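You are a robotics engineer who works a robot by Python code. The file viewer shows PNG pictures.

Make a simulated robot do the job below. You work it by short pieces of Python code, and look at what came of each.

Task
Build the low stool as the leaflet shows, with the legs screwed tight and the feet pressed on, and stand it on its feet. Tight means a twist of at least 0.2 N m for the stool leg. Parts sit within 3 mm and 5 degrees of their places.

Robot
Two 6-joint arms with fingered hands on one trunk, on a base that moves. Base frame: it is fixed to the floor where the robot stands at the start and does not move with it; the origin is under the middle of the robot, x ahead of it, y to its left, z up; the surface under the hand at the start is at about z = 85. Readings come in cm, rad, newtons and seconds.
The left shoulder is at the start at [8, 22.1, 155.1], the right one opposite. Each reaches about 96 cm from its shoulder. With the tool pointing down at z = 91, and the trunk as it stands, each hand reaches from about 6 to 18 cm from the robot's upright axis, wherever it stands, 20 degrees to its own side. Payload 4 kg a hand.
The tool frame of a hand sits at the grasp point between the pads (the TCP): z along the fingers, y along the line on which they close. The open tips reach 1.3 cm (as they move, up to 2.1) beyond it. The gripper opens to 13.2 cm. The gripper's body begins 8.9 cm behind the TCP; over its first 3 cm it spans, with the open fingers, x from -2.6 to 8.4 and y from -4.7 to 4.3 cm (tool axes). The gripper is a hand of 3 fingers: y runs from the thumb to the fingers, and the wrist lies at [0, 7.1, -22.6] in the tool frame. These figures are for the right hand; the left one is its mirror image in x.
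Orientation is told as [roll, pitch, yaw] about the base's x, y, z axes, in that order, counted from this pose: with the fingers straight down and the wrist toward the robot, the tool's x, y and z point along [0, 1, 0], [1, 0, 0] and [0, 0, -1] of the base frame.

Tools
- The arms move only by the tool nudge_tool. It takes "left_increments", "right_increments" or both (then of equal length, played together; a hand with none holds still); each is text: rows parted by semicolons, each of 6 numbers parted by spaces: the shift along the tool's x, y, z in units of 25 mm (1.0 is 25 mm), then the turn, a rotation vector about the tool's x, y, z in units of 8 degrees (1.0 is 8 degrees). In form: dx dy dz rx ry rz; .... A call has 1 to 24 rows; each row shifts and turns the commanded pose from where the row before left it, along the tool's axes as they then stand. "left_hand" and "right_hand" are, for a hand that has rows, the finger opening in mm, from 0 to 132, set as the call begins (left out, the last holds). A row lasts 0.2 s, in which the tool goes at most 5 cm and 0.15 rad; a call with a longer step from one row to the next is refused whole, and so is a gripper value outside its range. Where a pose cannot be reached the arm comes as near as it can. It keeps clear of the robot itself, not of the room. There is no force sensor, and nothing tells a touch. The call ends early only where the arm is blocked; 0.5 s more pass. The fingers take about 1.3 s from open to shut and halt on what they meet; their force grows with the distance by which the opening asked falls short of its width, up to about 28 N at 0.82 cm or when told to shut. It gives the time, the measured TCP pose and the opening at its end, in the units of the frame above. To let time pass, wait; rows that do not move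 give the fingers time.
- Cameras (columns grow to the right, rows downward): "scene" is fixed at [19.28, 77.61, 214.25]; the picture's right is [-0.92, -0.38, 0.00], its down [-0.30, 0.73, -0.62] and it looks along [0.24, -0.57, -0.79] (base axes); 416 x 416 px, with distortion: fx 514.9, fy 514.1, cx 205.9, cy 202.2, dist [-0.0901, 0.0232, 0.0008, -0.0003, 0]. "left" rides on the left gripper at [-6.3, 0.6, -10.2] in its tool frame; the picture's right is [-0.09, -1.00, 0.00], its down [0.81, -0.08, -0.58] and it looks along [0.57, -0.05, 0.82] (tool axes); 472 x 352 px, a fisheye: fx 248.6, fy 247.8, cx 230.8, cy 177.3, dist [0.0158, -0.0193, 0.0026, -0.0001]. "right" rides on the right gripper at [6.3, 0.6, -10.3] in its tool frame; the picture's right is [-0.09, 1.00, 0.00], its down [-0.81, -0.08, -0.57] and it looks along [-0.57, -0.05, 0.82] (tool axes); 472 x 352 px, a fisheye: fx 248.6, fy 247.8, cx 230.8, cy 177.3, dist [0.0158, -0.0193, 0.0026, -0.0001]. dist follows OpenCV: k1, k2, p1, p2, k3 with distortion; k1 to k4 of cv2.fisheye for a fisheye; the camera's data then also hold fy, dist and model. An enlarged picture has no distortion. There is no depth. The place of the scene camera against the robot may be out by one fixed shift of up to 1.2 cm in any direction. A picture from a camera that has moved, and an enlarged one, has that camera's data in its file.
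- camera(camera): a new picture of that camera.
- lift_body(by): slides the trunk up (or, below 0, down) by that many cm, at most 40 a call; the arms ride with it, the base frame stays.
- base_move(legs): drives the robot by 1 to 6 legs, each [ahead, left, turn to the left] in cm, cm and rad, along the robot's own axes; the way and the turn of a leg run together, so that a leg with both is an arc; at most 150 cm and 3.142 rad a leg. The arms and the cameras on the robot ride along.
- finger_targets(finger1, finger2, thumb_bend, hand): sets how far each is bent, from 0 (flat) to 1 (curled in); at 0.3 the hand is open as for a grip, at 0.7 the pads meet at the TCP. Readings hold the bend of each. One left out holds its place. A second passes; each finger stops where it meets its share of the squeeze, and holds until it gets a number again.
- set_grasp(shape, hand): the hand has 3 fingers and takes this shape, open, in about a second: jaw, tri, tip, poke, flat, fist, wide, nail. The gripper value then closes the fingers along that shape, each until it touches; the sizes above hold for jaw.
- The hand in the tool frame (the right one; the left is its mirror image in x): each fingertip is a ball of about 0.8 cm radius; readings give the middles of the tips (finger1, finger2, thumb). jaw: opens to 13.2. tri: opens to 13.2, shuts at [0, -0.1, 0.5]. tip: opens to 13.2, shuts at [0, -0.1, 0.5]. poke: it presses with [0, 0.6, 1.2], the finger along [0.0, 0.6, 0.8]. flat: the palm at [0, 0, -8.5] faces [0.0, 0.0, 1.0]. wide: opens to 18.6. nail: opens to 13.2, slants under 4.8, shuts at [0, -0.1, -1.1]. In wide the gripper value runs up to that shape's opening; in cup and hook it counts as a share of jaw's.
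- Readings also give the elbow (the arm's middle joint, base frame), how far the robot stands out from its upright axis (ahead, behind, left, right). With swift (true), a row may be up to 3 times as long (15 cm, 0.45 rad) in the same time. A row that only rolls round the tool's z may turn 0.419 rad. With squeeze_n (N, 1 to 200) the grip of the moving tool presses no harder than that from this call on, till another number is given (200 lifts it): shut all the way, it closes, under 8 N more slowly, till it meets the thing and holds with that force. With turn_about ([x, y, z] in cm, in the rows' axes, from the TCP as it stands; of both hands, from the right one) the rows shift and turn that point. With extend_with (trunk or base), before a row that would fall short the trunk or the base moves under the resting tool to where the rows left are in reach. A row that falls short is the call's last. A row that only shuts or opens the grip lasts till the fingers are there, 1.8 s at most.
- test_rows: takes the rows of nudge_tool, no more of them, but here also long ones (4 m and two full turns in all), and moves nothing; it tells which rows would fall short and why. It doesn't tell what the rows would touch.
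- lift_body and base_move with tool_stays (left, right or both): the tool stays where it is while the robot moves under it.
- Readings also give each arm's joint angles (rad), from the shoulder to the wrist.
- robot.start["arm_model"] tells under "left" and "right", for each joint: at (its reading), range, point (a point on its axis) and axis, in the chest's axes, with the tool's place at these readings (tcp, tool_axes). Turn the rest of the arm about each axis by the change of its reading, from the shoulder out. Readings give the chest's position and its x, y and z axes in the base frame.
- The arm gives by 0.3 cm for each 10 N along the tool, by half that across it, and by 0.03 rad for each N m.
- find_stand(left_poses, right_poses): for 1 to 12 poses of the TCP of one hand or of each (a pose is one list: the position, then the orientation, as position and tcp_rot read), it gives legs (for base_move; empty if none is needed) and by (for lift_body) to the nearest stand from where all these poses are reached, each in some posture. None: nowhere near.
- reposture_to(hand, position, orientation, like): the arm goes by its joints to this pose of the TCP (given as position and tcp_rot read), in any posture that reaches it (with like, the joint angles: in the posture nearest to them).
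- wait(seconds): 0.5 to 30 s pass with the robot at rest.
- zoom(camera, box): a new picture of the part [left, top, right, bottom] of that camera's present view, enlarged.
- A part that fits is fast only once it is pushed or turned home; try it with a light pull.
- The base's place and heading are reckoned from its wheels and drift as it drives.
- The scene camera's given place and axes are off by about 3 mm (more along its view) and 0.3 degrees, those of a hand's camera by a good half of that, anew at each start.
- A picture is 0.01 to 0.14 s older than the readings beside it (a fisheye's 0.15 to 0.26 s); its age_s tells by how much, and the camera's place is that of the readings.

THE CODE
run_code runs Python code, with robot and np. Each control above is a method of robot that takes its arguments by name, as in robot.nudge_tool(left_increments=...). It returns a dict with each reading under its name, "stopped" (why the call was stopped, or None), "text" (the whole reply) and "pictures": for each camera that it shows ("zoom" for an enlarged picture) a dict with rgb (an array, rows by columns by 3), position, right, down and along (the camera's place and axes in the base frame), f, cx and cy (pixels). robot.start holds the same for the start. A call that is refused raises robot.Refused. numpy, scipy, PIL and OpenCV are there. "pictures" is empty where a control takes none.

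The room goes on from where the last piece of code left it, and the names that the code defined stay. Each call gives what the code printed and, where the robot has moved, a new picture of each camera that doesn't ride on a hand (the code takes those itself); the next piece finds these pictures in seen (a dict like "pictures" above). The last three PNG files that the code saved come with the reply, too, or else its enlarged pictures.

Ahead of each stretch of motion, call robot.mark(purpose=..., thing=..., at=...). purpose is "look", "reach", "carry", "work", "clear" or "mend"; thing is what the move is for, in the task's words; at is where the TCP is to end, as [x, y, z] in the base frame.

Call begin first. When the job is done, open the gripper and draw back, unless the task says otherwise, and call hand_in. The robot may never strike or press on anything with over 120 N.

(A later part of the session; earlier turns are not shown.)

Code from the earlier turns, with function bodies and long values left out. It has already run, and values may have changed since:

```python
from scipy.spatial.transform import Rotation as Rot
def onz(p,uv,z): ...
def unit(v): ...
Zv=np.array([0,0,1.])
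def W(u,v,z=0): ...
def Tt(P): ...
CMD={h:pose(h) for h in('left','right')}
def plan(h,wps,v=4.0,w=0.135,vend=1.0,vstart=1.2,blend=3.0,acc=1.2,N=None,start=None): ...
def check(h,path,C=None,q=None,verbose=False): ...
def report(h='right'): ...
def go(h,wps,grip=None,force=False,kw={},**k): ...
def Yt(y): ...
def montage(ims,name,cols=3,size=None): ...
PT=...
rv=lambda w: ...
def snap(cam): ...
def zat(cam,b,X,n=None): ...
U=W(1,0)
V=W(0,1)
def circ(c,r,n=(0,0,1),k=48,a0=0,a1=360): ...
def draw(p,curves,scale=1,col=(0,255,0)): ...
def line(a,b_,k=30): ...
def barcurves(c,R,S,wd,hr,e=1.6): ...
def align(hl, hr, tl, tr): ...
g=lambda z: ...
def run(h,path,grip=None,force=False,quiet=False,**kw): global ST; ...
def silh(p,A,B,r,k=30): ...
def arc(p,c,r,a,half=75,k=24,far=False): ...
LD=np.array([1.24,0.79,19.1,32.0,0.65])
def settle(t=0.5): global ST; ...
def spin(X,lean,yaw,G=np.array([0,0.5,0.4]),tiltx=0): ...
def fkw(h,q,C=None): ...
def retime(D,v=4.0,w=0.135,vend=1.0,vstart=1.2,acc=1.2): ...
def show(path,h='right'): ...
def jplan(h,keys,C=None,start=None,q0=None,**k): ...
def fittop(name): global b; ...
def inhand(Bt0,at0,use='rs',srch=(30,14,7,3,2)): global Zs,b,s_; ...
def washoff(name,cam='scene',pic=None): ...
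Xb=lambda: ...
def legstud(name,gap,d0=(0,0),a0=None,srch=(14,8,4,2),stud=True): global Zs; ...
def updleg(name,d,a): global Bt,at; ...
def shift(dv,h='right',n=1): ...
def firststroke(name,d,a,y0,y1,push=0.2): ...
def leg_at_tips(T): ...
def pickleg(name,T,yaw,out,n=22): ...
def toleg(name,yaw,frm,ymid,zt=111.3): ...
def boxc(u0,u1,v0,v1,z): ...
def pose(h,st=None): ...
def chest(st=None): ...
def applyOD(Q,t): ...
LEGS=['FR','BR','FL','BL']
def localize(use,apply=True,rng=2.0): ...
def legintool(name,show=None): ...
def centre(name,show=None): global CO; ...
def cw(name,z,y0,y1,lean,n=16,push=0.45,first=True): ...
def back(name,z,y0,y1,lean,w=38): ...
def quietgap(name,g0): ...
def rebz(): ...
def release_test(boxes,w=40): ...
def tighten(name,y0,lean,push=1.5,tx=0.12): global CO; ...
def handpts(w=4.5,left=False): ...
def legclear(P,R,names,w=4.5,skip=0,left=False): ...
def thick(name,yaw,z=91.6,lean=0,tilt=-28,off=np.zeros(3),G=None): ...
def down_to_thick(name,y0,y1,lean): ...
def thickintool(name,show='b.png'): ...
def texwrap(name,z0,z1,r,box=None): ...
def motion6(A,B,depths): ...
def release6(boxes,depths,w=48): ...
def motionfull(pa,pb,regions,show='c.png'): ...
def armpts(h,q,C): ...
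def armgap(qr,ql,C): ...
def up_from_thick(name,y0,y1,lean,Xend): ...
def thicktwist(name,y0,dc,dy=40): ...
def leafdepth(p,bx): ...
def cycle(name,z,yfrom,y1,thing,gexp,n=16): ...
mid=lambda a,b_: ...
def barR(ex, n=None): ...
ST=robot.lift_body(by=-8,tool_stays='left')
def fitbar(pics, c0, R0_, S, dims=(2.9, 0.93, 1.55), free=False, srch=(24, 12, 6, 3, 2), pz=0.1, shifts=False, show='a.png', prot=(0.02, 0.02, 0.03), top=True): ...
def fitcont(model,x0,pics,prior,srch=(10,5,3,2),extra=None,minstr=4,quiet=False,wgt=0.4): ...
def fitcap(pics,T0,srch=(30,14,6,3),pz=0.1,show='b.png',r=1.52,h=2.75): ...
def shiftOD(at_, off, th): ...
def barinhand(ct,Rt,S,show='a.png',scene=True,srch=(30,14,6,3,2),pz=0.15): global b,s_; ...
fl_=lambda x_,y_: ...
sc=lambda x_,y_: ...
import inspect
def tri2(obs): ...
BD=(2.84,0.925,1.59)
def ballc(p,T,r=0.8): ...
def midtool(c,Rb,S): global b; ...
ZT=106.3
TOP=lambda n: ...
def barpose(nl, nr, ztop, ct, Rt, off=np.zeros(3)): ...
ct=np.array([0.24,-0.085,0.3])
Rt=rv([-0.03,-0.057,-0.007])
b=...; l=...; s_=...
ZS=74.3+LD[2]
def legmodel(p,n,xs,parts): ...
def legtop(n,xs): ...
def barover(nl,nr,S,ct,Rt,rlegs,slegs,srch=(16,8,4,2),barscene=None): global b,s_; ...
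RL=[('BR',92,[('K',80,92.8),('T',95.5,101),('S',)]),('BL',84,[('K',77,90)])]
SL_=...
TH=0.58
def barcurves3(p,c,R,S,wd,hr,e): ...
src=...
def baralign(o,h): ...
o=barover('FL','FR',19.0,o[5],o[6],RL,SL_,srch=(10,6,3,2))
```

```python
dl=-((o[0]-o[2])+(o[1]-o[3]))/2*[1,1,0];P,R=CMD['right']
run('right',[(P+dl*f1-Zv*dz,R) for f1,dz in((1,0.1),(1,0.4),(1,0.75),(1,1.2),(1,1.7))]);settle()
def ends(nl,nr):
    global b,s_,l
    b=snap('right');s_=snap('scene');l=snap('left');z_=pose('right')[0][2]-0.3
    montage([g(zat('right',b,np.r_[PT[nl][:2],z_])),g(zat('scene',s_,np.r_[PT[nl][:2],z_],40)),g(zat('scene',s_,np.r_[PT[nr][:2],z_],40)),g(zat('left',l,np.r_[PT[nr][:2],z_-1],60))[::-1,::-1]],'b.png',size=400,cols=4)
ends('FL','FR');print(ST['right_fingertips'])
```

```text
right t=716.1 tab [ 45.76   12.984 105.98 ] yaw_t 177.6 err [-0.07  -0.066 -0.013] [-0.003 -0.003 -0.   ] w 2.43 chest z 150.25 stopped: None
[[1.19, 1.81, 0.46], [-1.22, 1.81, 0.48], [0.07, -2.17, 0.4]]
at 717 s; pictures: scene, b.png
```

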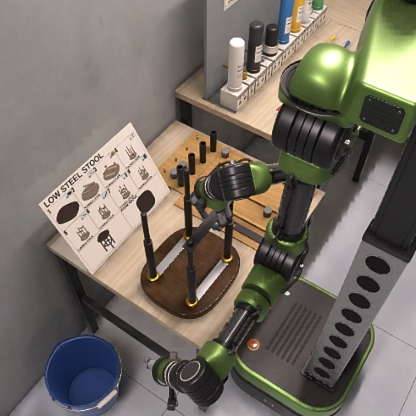

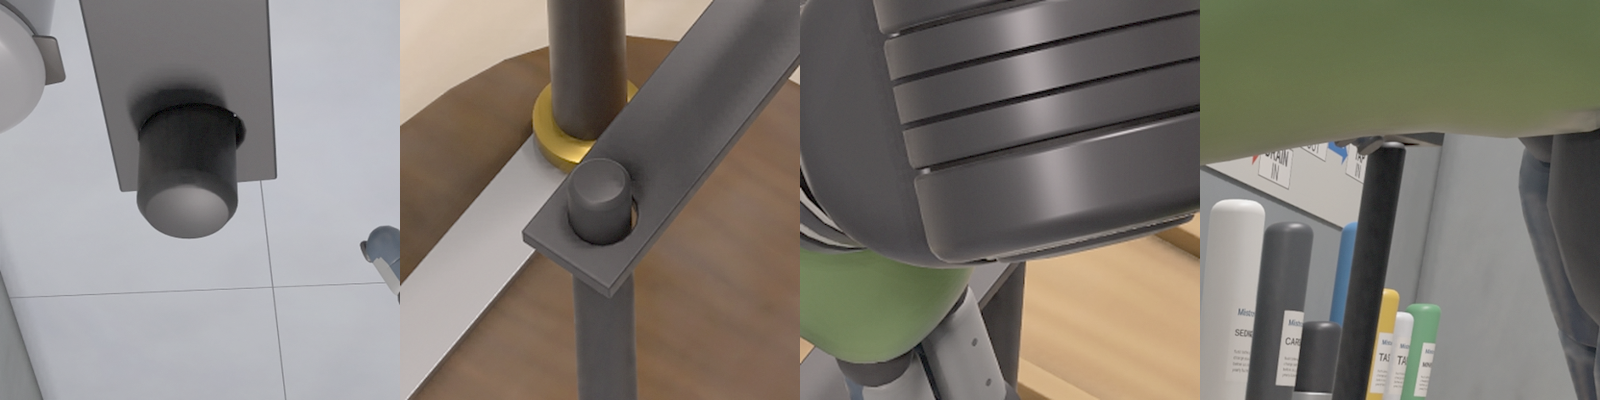

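```python
zl=zat('left',l,TOP('FR'),18);o2=barover('FL','FR',19.0,o[5],rv([-0.03,0.03,-0.02]),RL,SL_,srch=(30,16,8,3,2))
c=(o2[0]+o2[1])/2;Rb=o2[4];sh=np.zeros(3)
im=draw(dict(zl,rgb=g(zl)),[circ(TOP('FR'),0.65,Zv,30),circ(o2[1]+Rb[:,2]*TH,0.925,Rb[:,2],40)]+silh(zl,TOP('FR')-Zv*3,TOP('FR')-Zv*0.3,0.79,20),1.5)
montage([g(zl)[::-1,::-1],im[::-1,::-1]],'b.png',size=700,cols=2)
```

```text
fit {0: (91, 0.13), 1: (82, 0.15), 2: (45, 0.15), 3: (149, 0.57), 4: (339, 0.51), 5: (136, 0.17), 6: (55, 0.13), 7: (139, 0.5), 8: (123, 0.29), 9: (172, 0.15)}
ct [ 0.299 -0.103  0.229] rot [-0.044  0.03  -0.008] stool [ 0.017 -0.054 -0.     0.001 -0.    -0.008] cam [ 0.01   0.023 -0.045] [-0.001  0.001 -0.006]
hole-top L [-0.029 -0.043 -1.483] R [-0.306  0.016  0.545] normal [-0.015 -0.107 -0.994]
at 717 s; pictures: a.png, b.png
```

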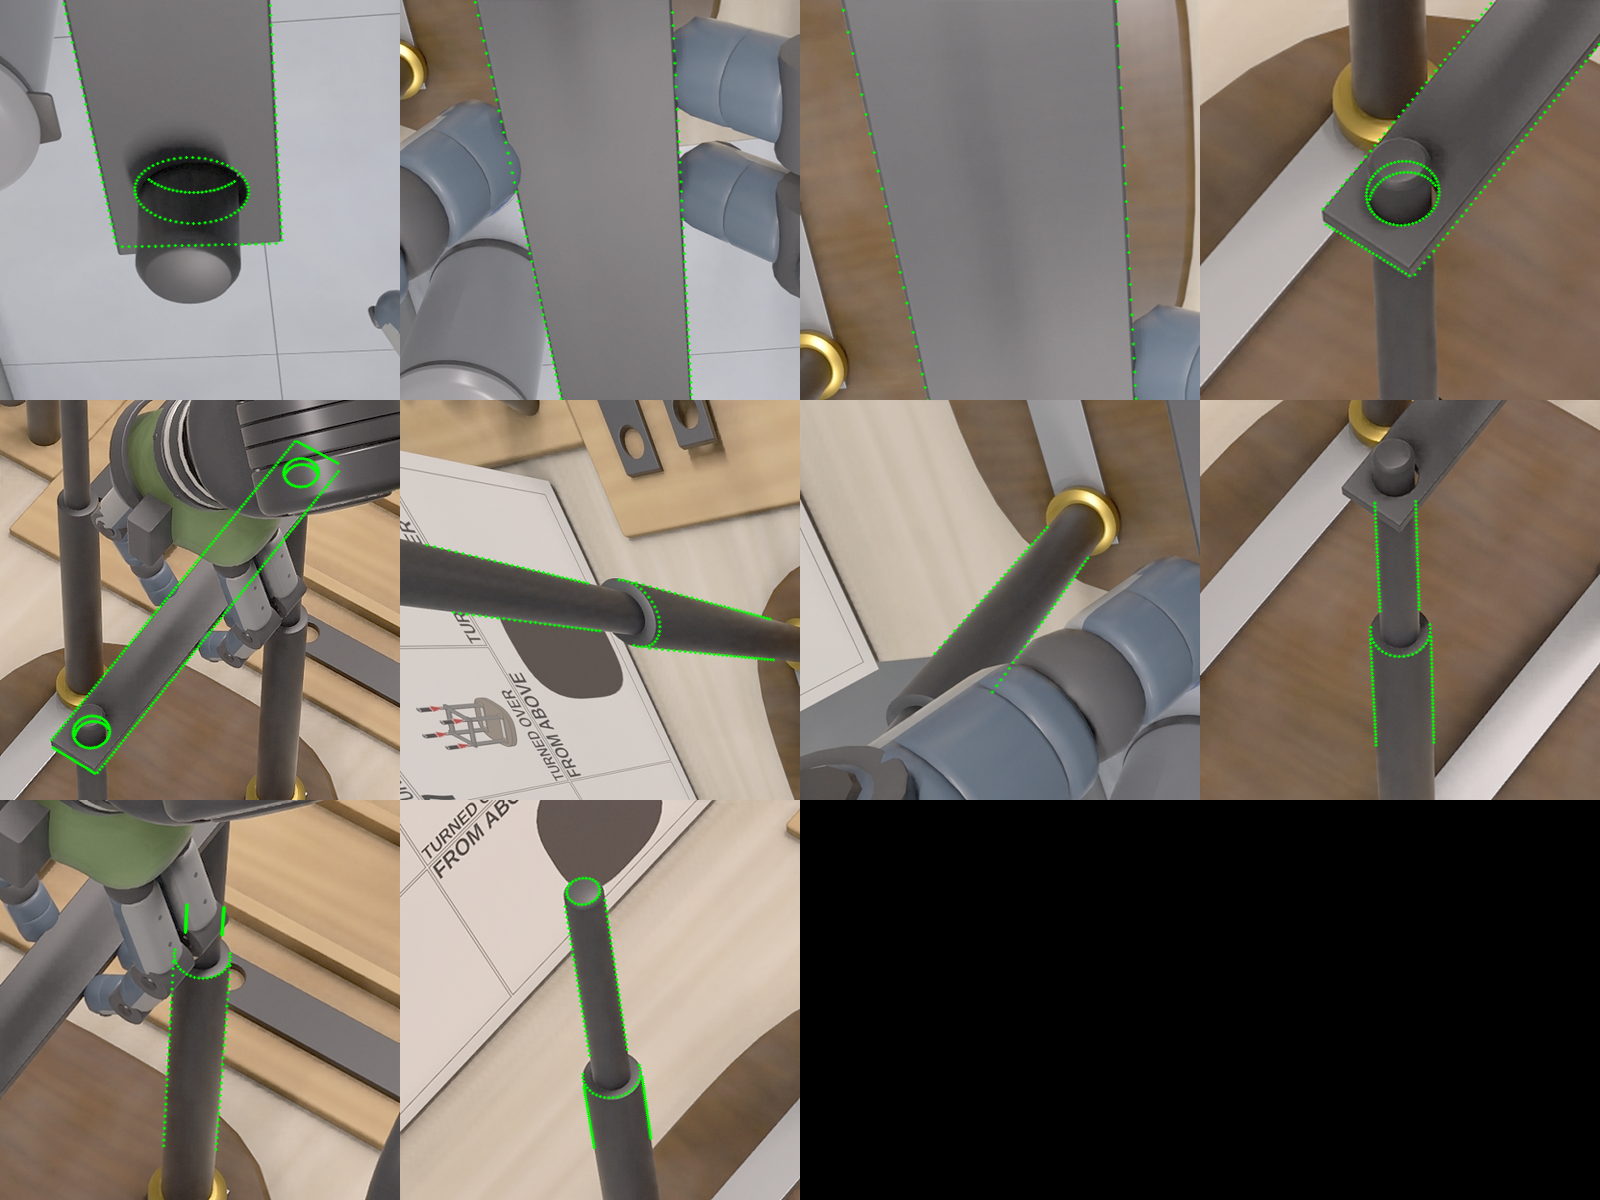

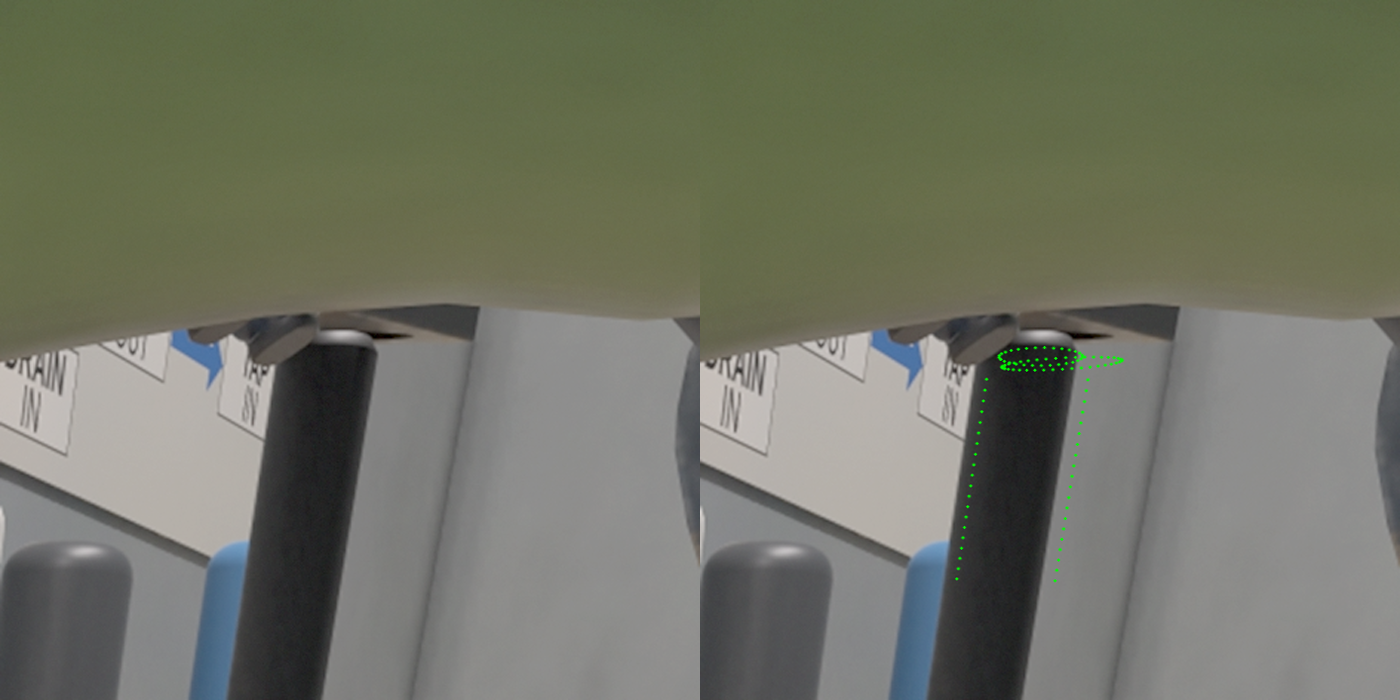

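```python
P,R=CMD['right'];th=0.016;Q=rv([0,0,th]);piv=np.r_[PT['FL'][:2],P[2]]
P1=piv+Q@(P-piv)+U*0.09
run('right',[((P+P1)/2+Zv*0.1,rv([0,0,th/2])@R),(P1+Zv*0.1,Q@R),(P1,Q@R)]);settle()
ends('FL','FR');print(ST['right_fingertips'])
```

```text
right t=717.5 tab [ 46.089  13.118 105.95 ] yaw_t 178.6 err [ 0.022  0.071 -0.043] [ 0.003 -0.002 -0.   ] w 2.33 chest z 150.25 stopped: None
[[1.26, 1.77, 0.55], [-1.15, 1.84, 0.47], [0.07, -2.17, 0.4]]
at 718 s; pictures: scene, b.png
```

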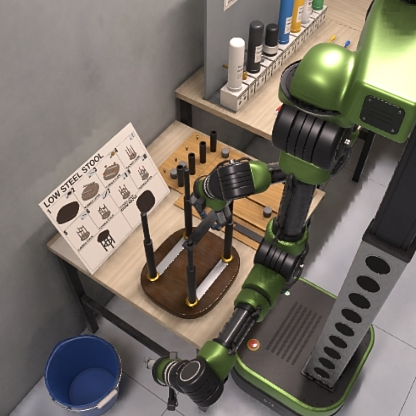

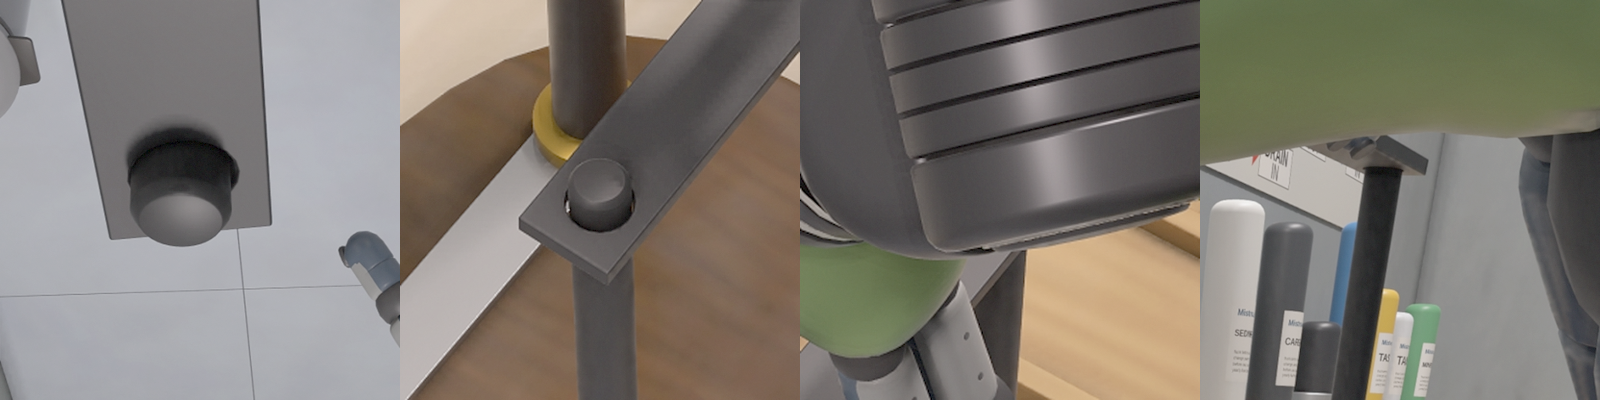

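```python
def tiltnow(ct,Rt,S):
    global b
    P,R=pose('right');c0=P+R@ct;R0_=R@Rt;b=snap('right');s_=snap('scene');e_=R0_[:,0]
    pics=[zat('right',b,c0-e_*2,130),zat('right',b,c0+e_*3,100),zat('right',b,c0-e_*(S/2-2))]
    model=lambda x,k:barcurves3(pics[k],c0+x[:3],R0_@rv(x[3:6]),S,*BD)[0:5:4]
    x=fitcont(model,np.zeros(6),pics,np.array([.15,.15,.2,.02,.05,.02]),srch=(20,10,4,2),minstr=3,quiet=True)
    Rb=R0_@rv(x[3:6]);print('bar z %.2f slope %.3f'%((c0+x[:3])[2],Rb[2,0]),'in tool',R.T@(c0+x[:3]-P));return (c0+x[:3])[2],Rb[2,0]
ct,Rt=o[5],rv([-0.035,-0.05,-0.01]);tiltnow(ct,Rt,19.0)
P,R=CMD['right'];go('right',[(P-Zv*5,R)],v=1.3,vstart=0.6,vend=0.8)
zb,sl=tiltnow(ct,Rt,19.0);ends('FL','FR')
if abs(sl)<0.07:
    P,R=CMD['right'];go('right',[(P-Zv*(zb-93.98-0.05),R)],v=1.3,vstart=0.8,vend=0.35,acc=0.4);settle()
    zb,sl=tiltnow(ct,Rt,19.0);ends('FL','FR');print(ST['right_fingertips'])
```

```text
bar z 105.49 slope 0.005 in tool [ 0.291 -0.099  0.492]
right t=719.4 tab [ 46.041  12.964 101.07 ] yaw_t 178.6 err [-0.026 -0.083  0.077] [-0.002 -0.003  0.001] w 2.37 chest z 150.25 stopped: None
bar z 100.66 slope 0.069 in tool [ 0.297 -0.09   0.442]
right t=721.4 tab [46.073 13.145 94.32 ] yaw_t 178.6 err [ 0.006  0.098 -0.047] [ 0.001 -0.002 -0.   ] w 2.34 chest z 150.25 stopped: None
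bar z 93.91 slope -0.003 in tool [ 0.295 -0.114  0.434]
[[1.19, 1.83, 0.44], [-1.12, 1.8, 0.5], [0.04, -2.24, 0.38]]
at 722 s; pictures: scene, b.png
```

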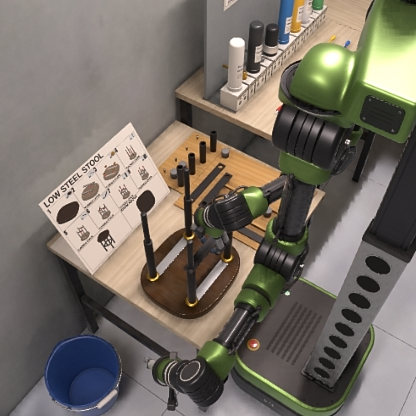

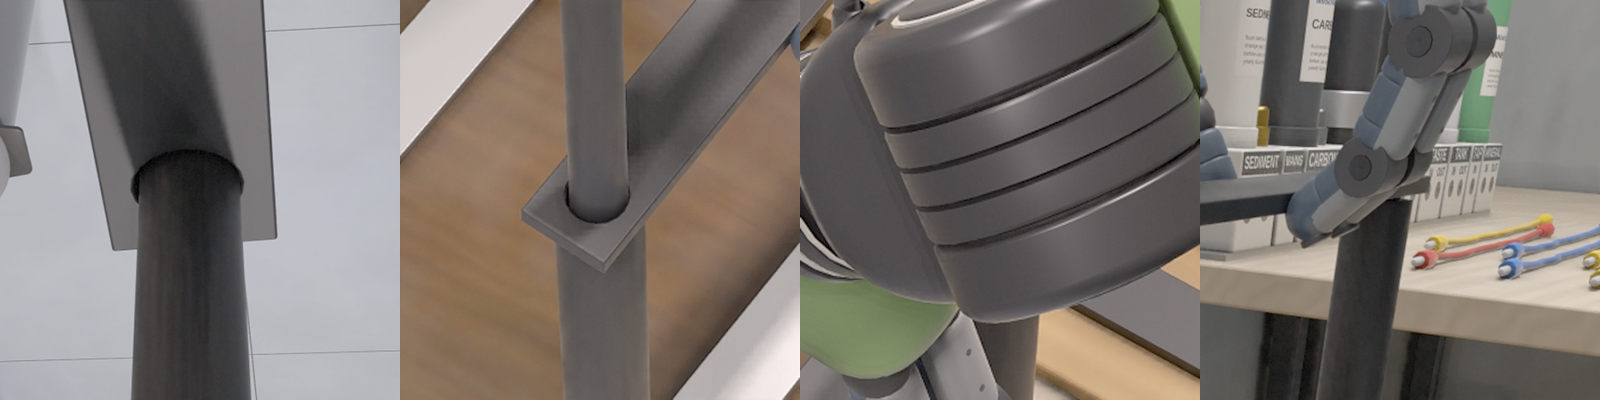

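```python
P,R=pose('right');tips=[P+R@np.array(t_) for t_ in ST['right_fingertips']]
z1=zat('left',l,tips[1]-Zv*0.3,22);z2=zat('left',l,tips[2]-Zv*0.3,22)
ims=[draw(dict(p,rgb=g(p)),[ballc(p,T) for T in tips],700/p['rgb'].shape[0])[::-1,::-1] for p in(z1,z2)]
s_=snap('scene');ims+=[g(zat('scene',s_,W(72,-22,72),90))]
montage(ims,'a.png',size=700,cols=2)
```

```text
at 722 s; pictures: a.png
```

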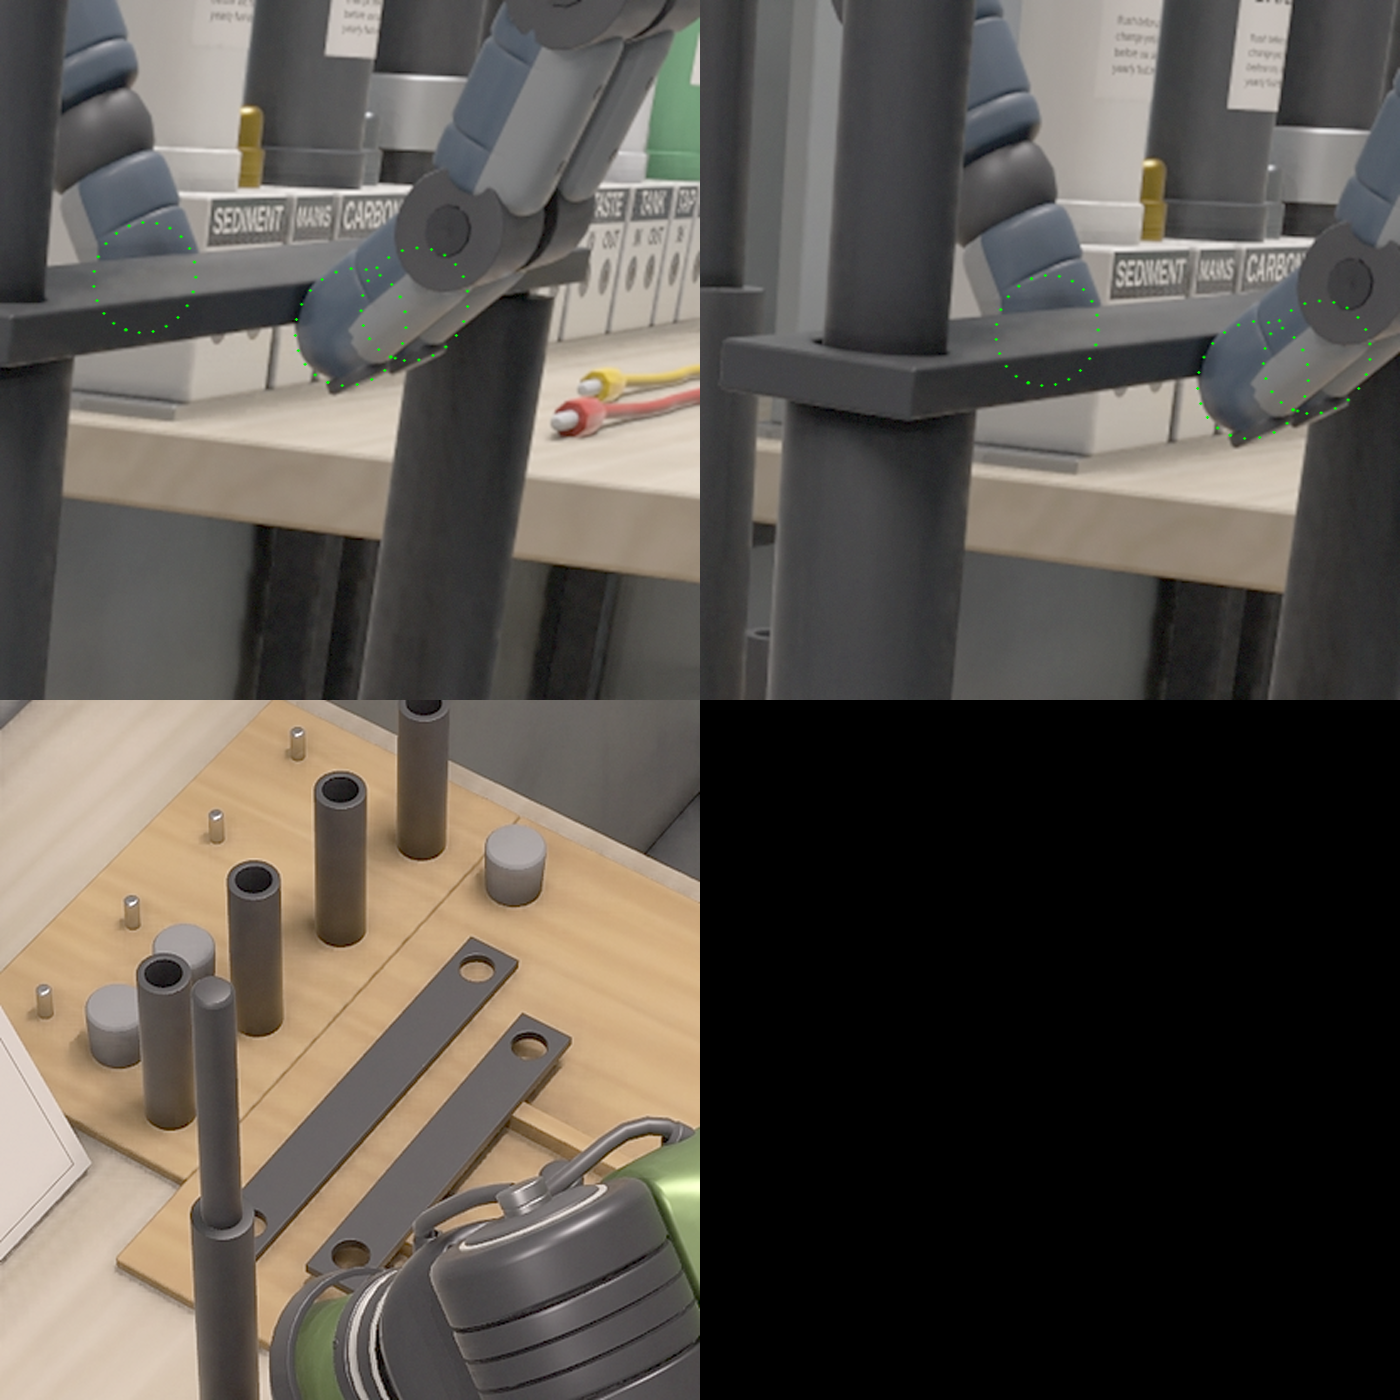

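```python
P,R=CMD['right'];Hv=PT['Ar']+W(-0.6,0,8.5)
robot.mark(purpose='clear',thing='long black bar 1',at=list(P+Zv*16))
path=[CMD['right']]*2+plan('right',[(P+Zv*16.5+V*0.3,R),(W(62,-14,110),Yt(178)),(W(68.5,-27,92),Yt(172)),(Hv,Yt(170))],v=4.6,vstart=0.8,vend=1,blend=3.5)
print(len(path),check('right',path),[min(legclear(P_,R_,LEGS,w=4.0).values()) for P_,R_ in path])
if check('right',path)[0]>0.04:
    run('right',path[:7],grip=40,squeeze_n=200,quiet=True) if len(path)>24 else None
    robot.mark(purpose='reach',thing='long black bar 2',at=list(PT['Ar']))
    run('right',path[7:] if len(path)>24 else path,grip=None if len(path)>24 else 40,squeeze_n=200)
    ST=robot.set_grasp(shape='poke',hand='right');print(ST['right_fingertips'],ST['right_bend']);settle()
    P,R=pose('right');b=snap('right');s_=snap('scene');l=snap('left')
    montage([g(b),g(zat('scene',s_,P,70)),g(zat('left',l,P,70))[::-1,::-1],g(zat('left',l,np.r_[mid('FL','FR')[:2],93.5],130))[::-1,::-1]],'a.png',size=700,cols=2)
```

```text
23 (0.139, 0.14, array([-0.051,  0.07 ,  0.   ,  1.284, -0.222, -0.682, -2.796])) [1.2, 1.2, 1.3, 2.6, 5.5, 6.6, 7.1, 4.1, 3.1, 4.5, 6.0, 9.0, 11.7, 14.7, 17.0, 19.2, 21.7, 23.4, 24.2, 24.6, 25.4, 26.0, 26.4]
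right t=727.8 tab [ 69.691 -30.304  79.82 ] yaw_t 169.8 err [0.108 0.037 0.169] [ 0.001 -0.001 -0.003] w 3.95 chest z 150.34 stopped: None
[[1.21, 1.26, -2.02], [-1.21, 1.28, -2.0], [0.0, 2.64, -1.12]] [0.75, 0.75, 0.7]
at 730 s; pictures: scene, a.png
```

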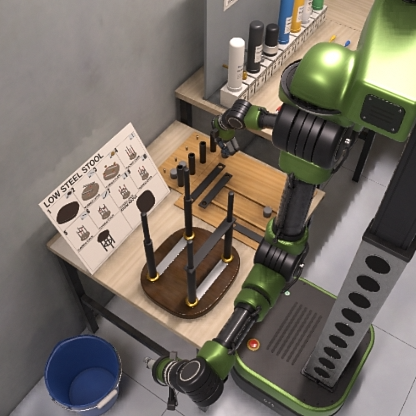

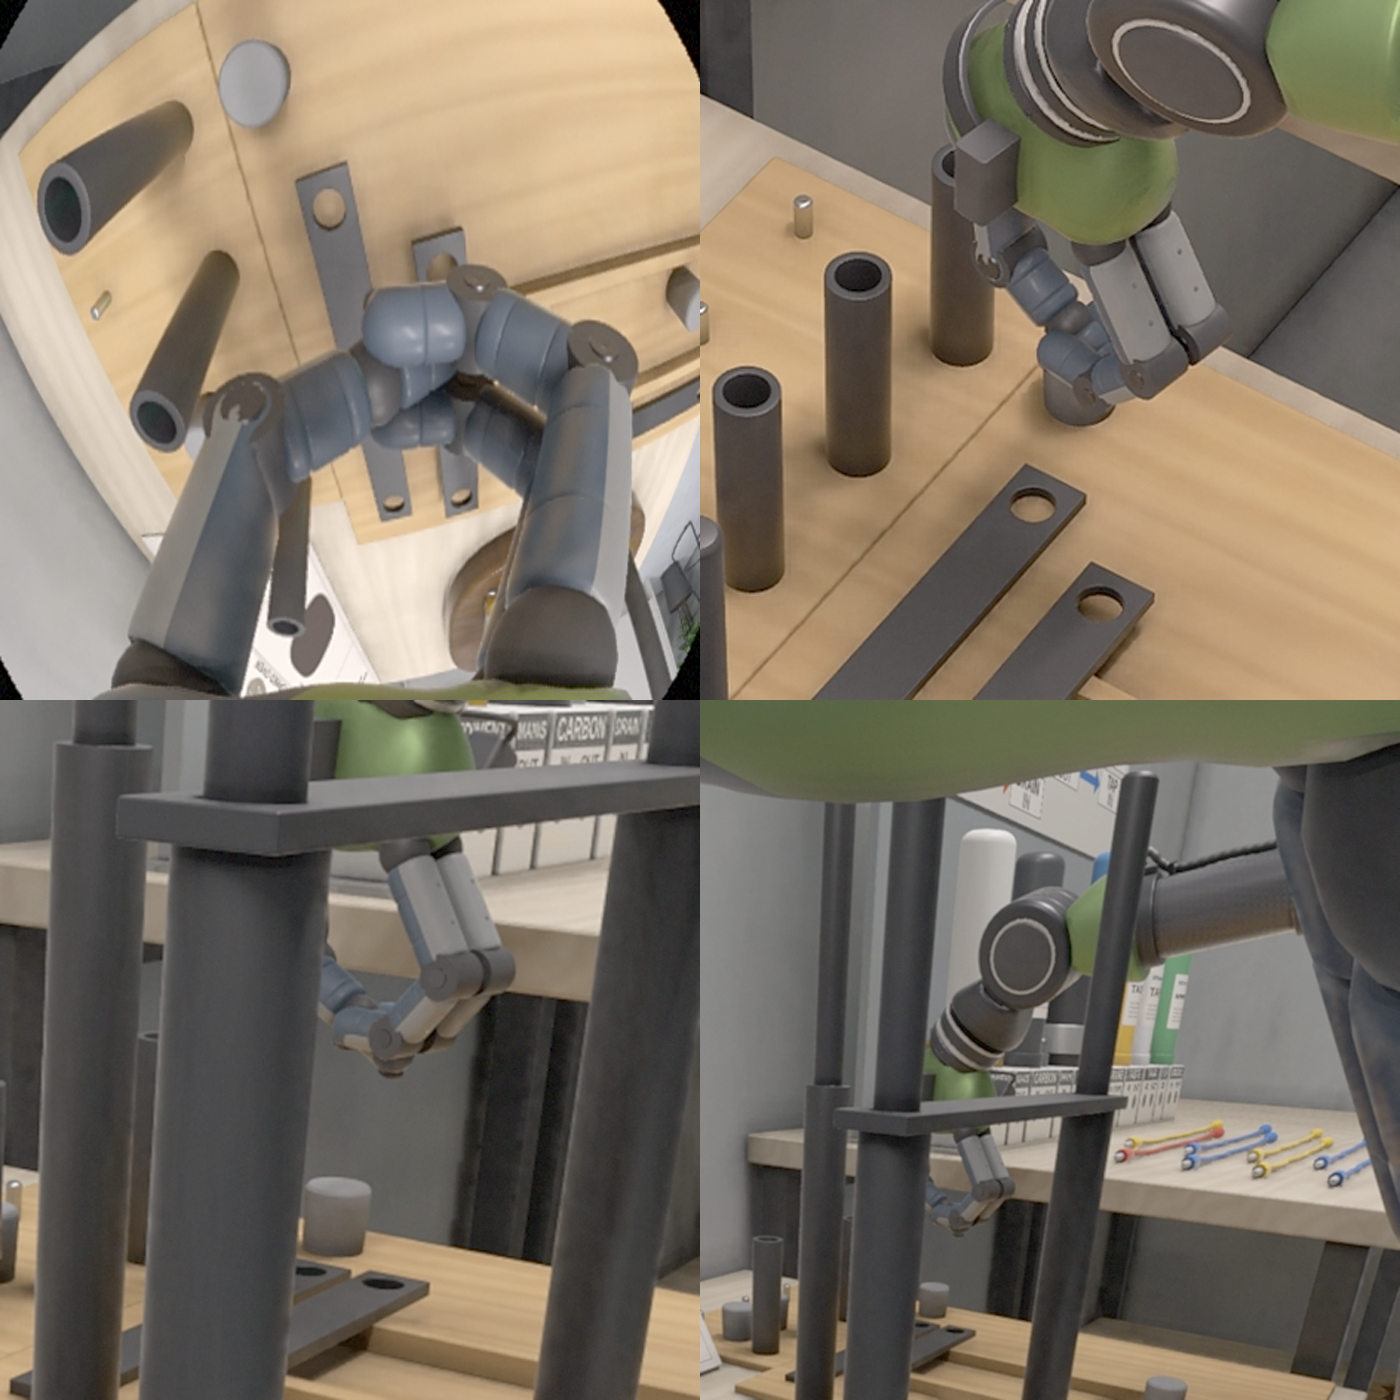

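```python
import inspect
settle()
print(ST['right_fingertips'],ST['right_bend'],ST['right_width']);report('right')
b=snap('right');s_=snap('scene');l=snap('left')
montage([b['rgb'],s_['rgb'],g(zat('scene',s_,W(68,-20,72),120)),g(zat('right',b,W(70,-30,71))),l['rgb'],g(zat('scene',s_,W(68,-28,78),80))],'a.png',size=520)
```

```text
[[1.26, 1.42, -2.12], [-1.19, 1.36, -2.29], [-0.04, 2.71, -1.55]] [0.75, 0.75, 0.76] 0.0
right t=730.4 tab [ 69.691 -30.304  79.82 ] yaw_t 169.8 err [0.108 0.037 0.169] [-0.002 -0.003 -0.003] w 0.0 chest z 150.34 stopped: None
at 730 s; pictures: scene, a.png
```

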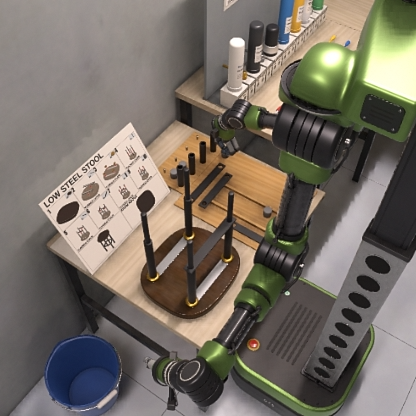

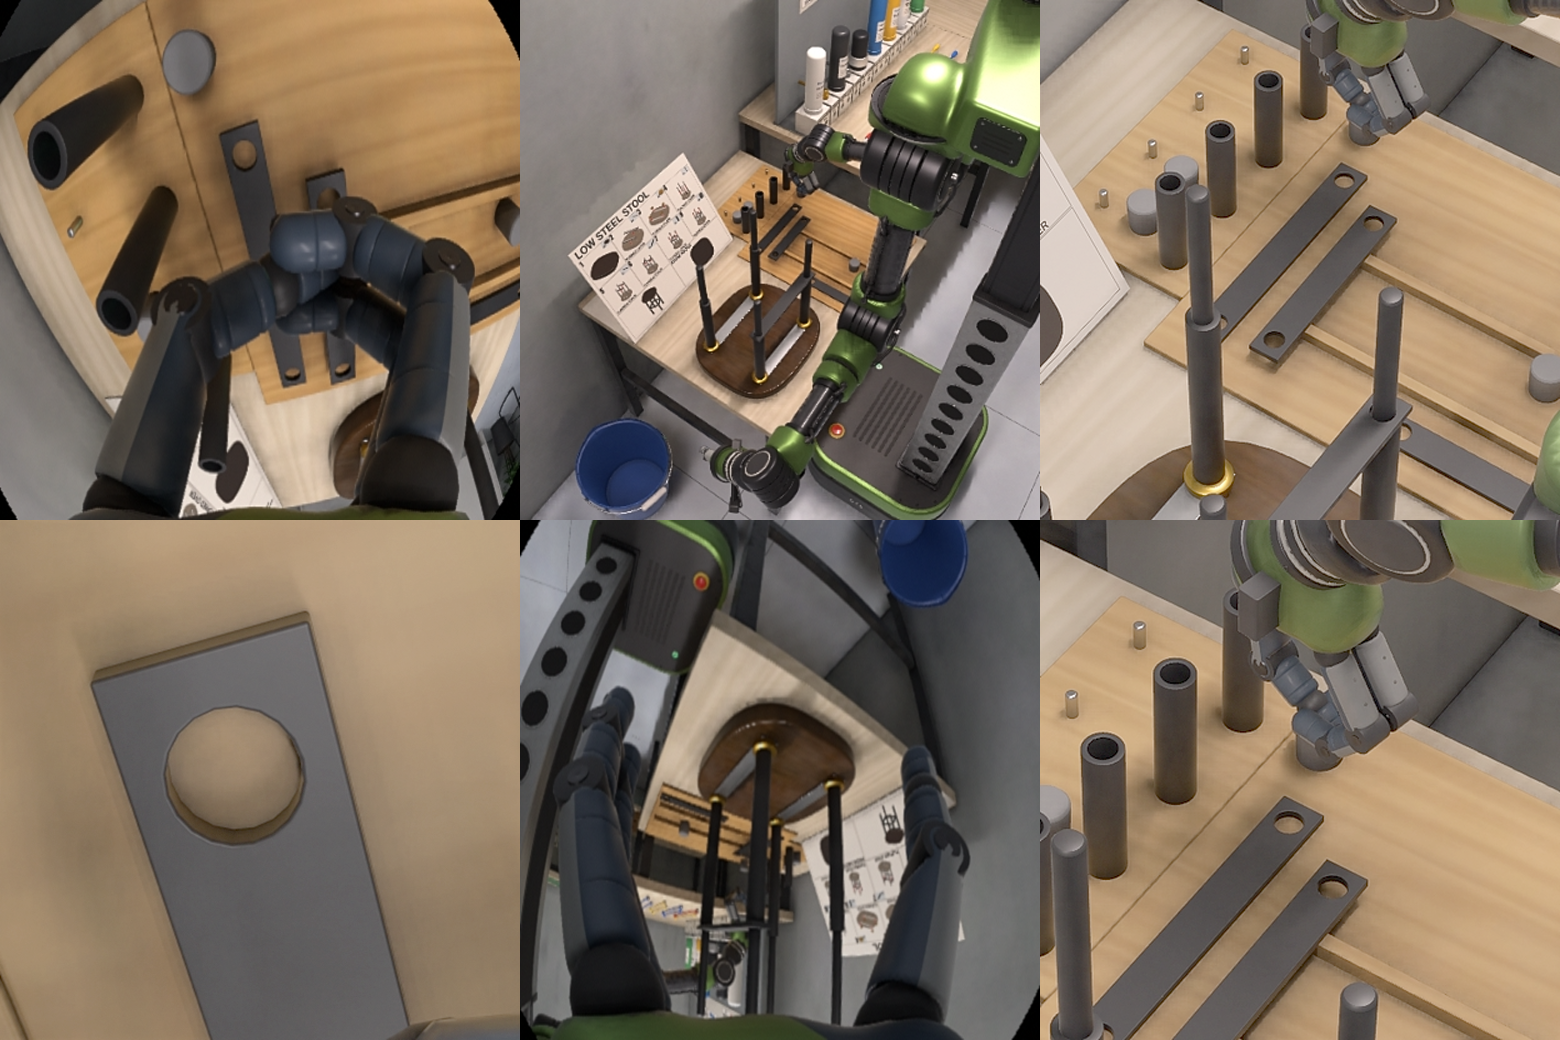

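```python
Al=W(70.2,-11.3,71.2);Ar=W(70.2,-30.35,71.2)
cA=(Al+Ar)/2;RA=barR(unit(Ar-Al))
pics=[zat('right',b,Ar),zat('right',b,Al,50),zat('scene',s_,cA,70)]
cA,RA,_=fitbar(pics,cA,RA,19.0,dims=BD,srch=(20,8,3,2),prot=(.003,.003,.02),pz=0.1,shifts=True,show='a.png')
print(Tt(cA+RA[:,0]*9.5),Tt(cA-RA[:,0]*9.5))
edge=np.array([W(u,-7.3,70.6) for u in np.arange(56,80,0.5)])
look_=[zat('right',b,W(68,-7.3,70.6),70),zat('scene',s_,W(68,-7.3,70.6),60)]
montage([draw(dict(z,rgb=g(z)),[edge],700/z['rgb'].shape[0]) for z in look_],'b.png',size=700,cols=2)
```

```text
fit {0: (105, 0.29), 1: (114, 0.42), 2: (292, 0.66)}
bar [ 70.322 -20.827  71.202] x [-0.007 -1.    -0.004] n [-0.     0.004 -1.   ] dims [2.84  0.925 1.59 ] scene shift [-0.166  0.006 -0.02 ]
[ 70.259 -30.327  71.162] [ 70.385 -11.327  71.242]
at 730 s; pictures: a.png, b.png
```

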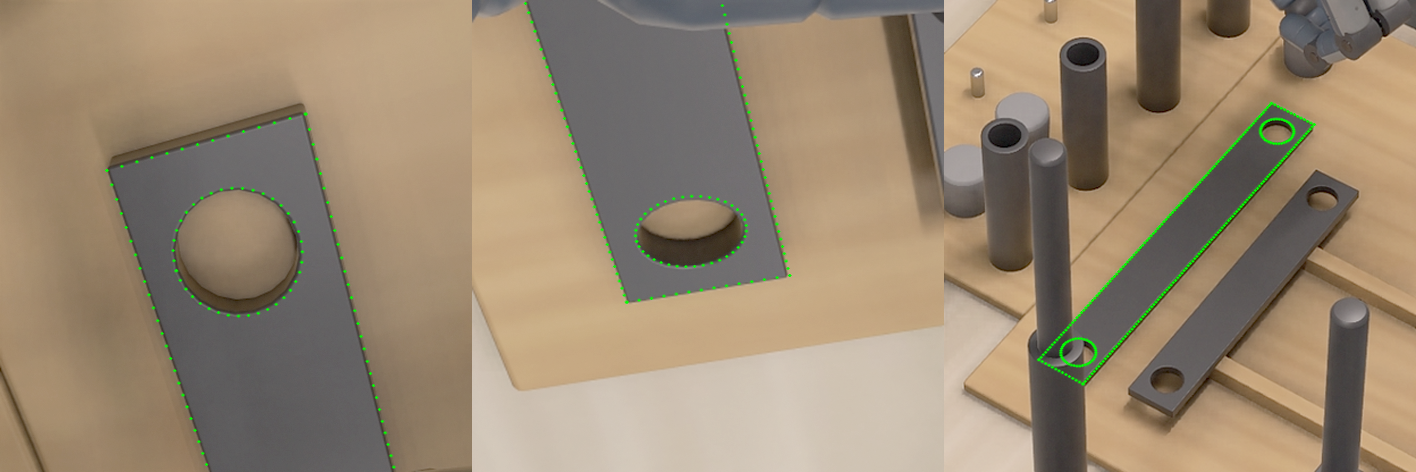

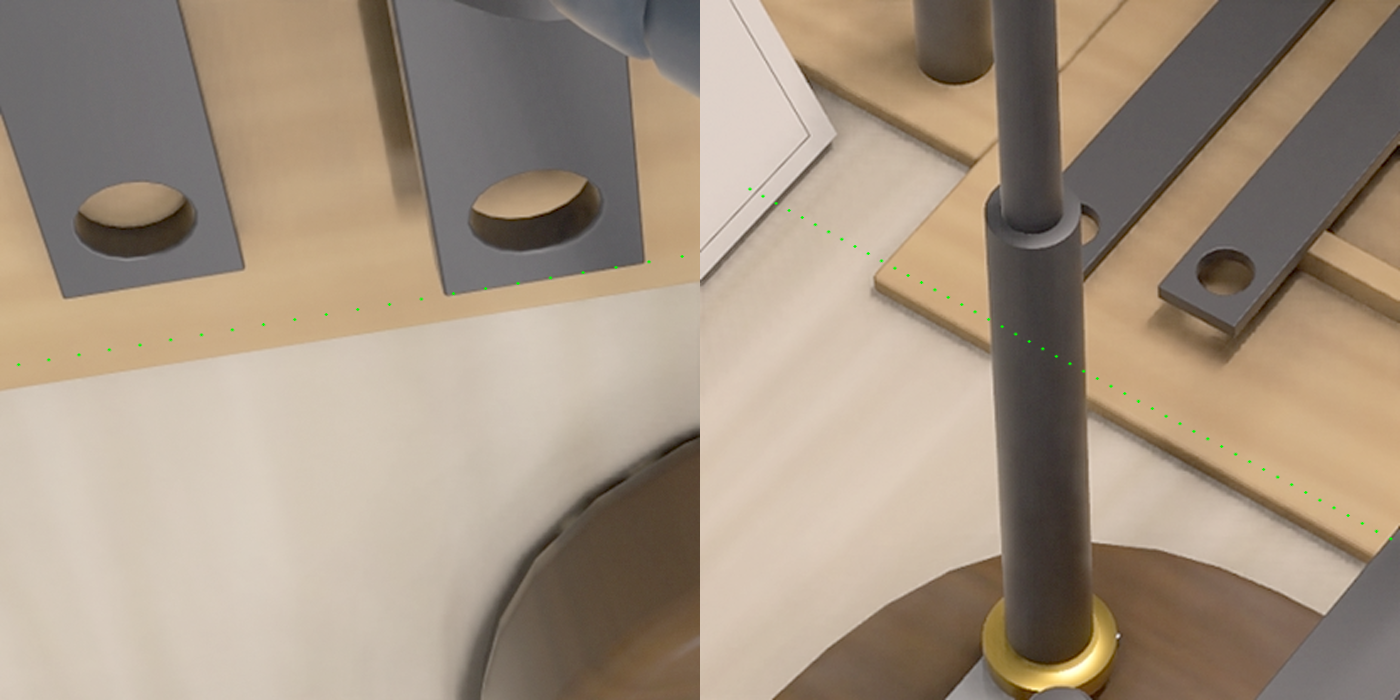

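```python
z0,z1=look_
k0=z0['rgb'].shape[0]/700;k1=z1['rgb'].shape[0]/700
for z in (70.6,70.8):
    print([Tt(onz(z0,np.array(p)*k0,z)) for p in [(0,390),(350,335),(699,281)]])
    print([Tt(onz(z1,np.array(p)*k1,z)) for p in [(175,277),(290,340),(390,396),(680,548)]])
print(Tt(onz(z0,np.array((495,690))*k0,72.3)),Tt(onz(z0,np.array((560,535))*k0,72.3)),Tt(onz(z0,np.array((695,442))*k0,72.3)))
```

```text
[array([73.443, -6.674, 70.6  ]), array([67.697, -6.634, 70.6  ]), array([62.258, -6.574, 70.6  ])]
[array([74.256, -6.673, 70.6  ]), array([69.969, -6.672, 70.6  ]), array([66.272, -6.633, 70.6  ]), array([56.046, -6.836, 70.6  ])]
[array([73.386, -6.98 , 70.8  ]), array([67.699, -6.94 , 70.8  ]), array([62.316, -6.88 , 70.8  ])]
[array([74.157, -6.553, 70.8  ]), array([69.876, -6.551, 70.8  ]), array([66.183, -6.513, 70.8  ]), array([55.971, -6.715, 70.8  ])]
[66.589  1.866 72.3  ] [65.134 -2.932 72.3  ] [62.944 -5.055 72.3  ]
at 730 s; pictures: none, as the robot has not moved
```

```python
Ar=cA+RA[:,0]*9.5;Ar[2]=71.2
G=np.array([0,-4.9,1.25])
Pa,Ra=spin(Ar+Zv*6.5,-15,170,G=G);Pb,Rb_=spin(Ar+Zv*2.2,-15,170,G=G)
print(Tt(Pa),Tt(Pb))
test=[spin(W(u,v,71.7),-15,170,G=G) for u,v in[(70.26,-30.3),(68.4,-27.5),(70.6,-14.2)]]
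print(check('right',[(Pa,Ra),(Pb,Rb_)]+test))
robot.mark(purpose='reach',thing='long black bar',at=Pb.tolist())
go('right',[(Pa,Ra)],v=3)
ST=robot.set_grasp(shape='jaw',hand='right');print(ST['right_fingertips'],ST['right_bend'],ST['stopped'])
```

```text
[ 65.916 -29.561  80.176] [ 65.916 -29.561  75.876]
(0.115, 0.4, array([-0.406,  0.351,  0.   ,  0.755, -0.337, -0.763, -2.361]))
right t=731.5 tab [ 65.936 -29.523  80.11 ] yaw_t 169.9 err [ 0.02   0.038 -0.066] [ 0.004 -0.001 -0.003] w 0.0 chest z 150.34 stopped: None
[[1.17, 7.23, 0.59], [-1.21, 7.2, 0.67], [0.0, -6.84, 0.72]] [0.31, 0.31, 0.3] None
at 732 s; pictures: scene
```

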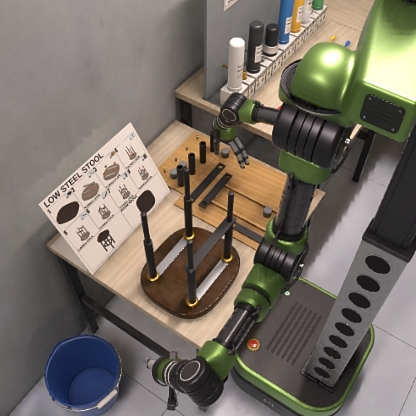

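```python
go('right',[(Pb,Rb_)],grip=80,v=1.5);settle()
print(ST['right_fingertips'],ST['right_bend'])
def thumbW():
    P,R=pose('right');return P+R@np.array(ST['right_fingertips'][2])
T=thumbW();print('thumb',Tt(T))
b=snap('right');s_=snap('scene')
pics=[zat('right',b,Ar,100),zat('right',b,cA,120),zat('scene',s_,cA,70)]
c2,R2,_=fitbar(pics,cA,RA,19.0,dims=BD,srch=(20,8,3,2),prot=(.003,.003,.02),pz=0.2,shifts=True,show='a.png')
print(Tt(c2+R2[:,0]*9.5))
zs=[zat('right',b,T-Zv,120),zat('scene',s_,T,50)]
montage([draw(dict(z,rgb=g(z)),[ballc(z,T),circ(Ar,0.925,Zv,30)],520/z['rgb'].shape[0]) for z in zs]+[b['rgb']],'b.png',size=520)
```

```text
right t=733.7 tab [ 65.878 -29.679  75.68 ] yaw_t 169.9 err [-0.038 -0.118 -0.196] [ 0.002  0.001 -0.002] w 7.04 chest z 150.34 stopped: None
[[1.2, 4.72, 0.55], [-1.17, 4.79, 0.5], [-0.01, -4.83, 0.55]] [0.46, 0.46, 0.45]
thumb [ 70.329 -30.45   73.893]
fit {0: (83, 0.42), 1: (225, 0.29), 2: (288, 0.87)}
bar [ 70.184 -20.828  71.273] x [-0.005 -1.    -0.002] n [ 0.001  0.002 -1.   ] dims [2.84  0.925 1.59 ] scene shift [-0.08   0.051 -0.018]
[ 70.137 -30.328  71.256]
at 734 s; pictures: scene, a.png, b.png
```

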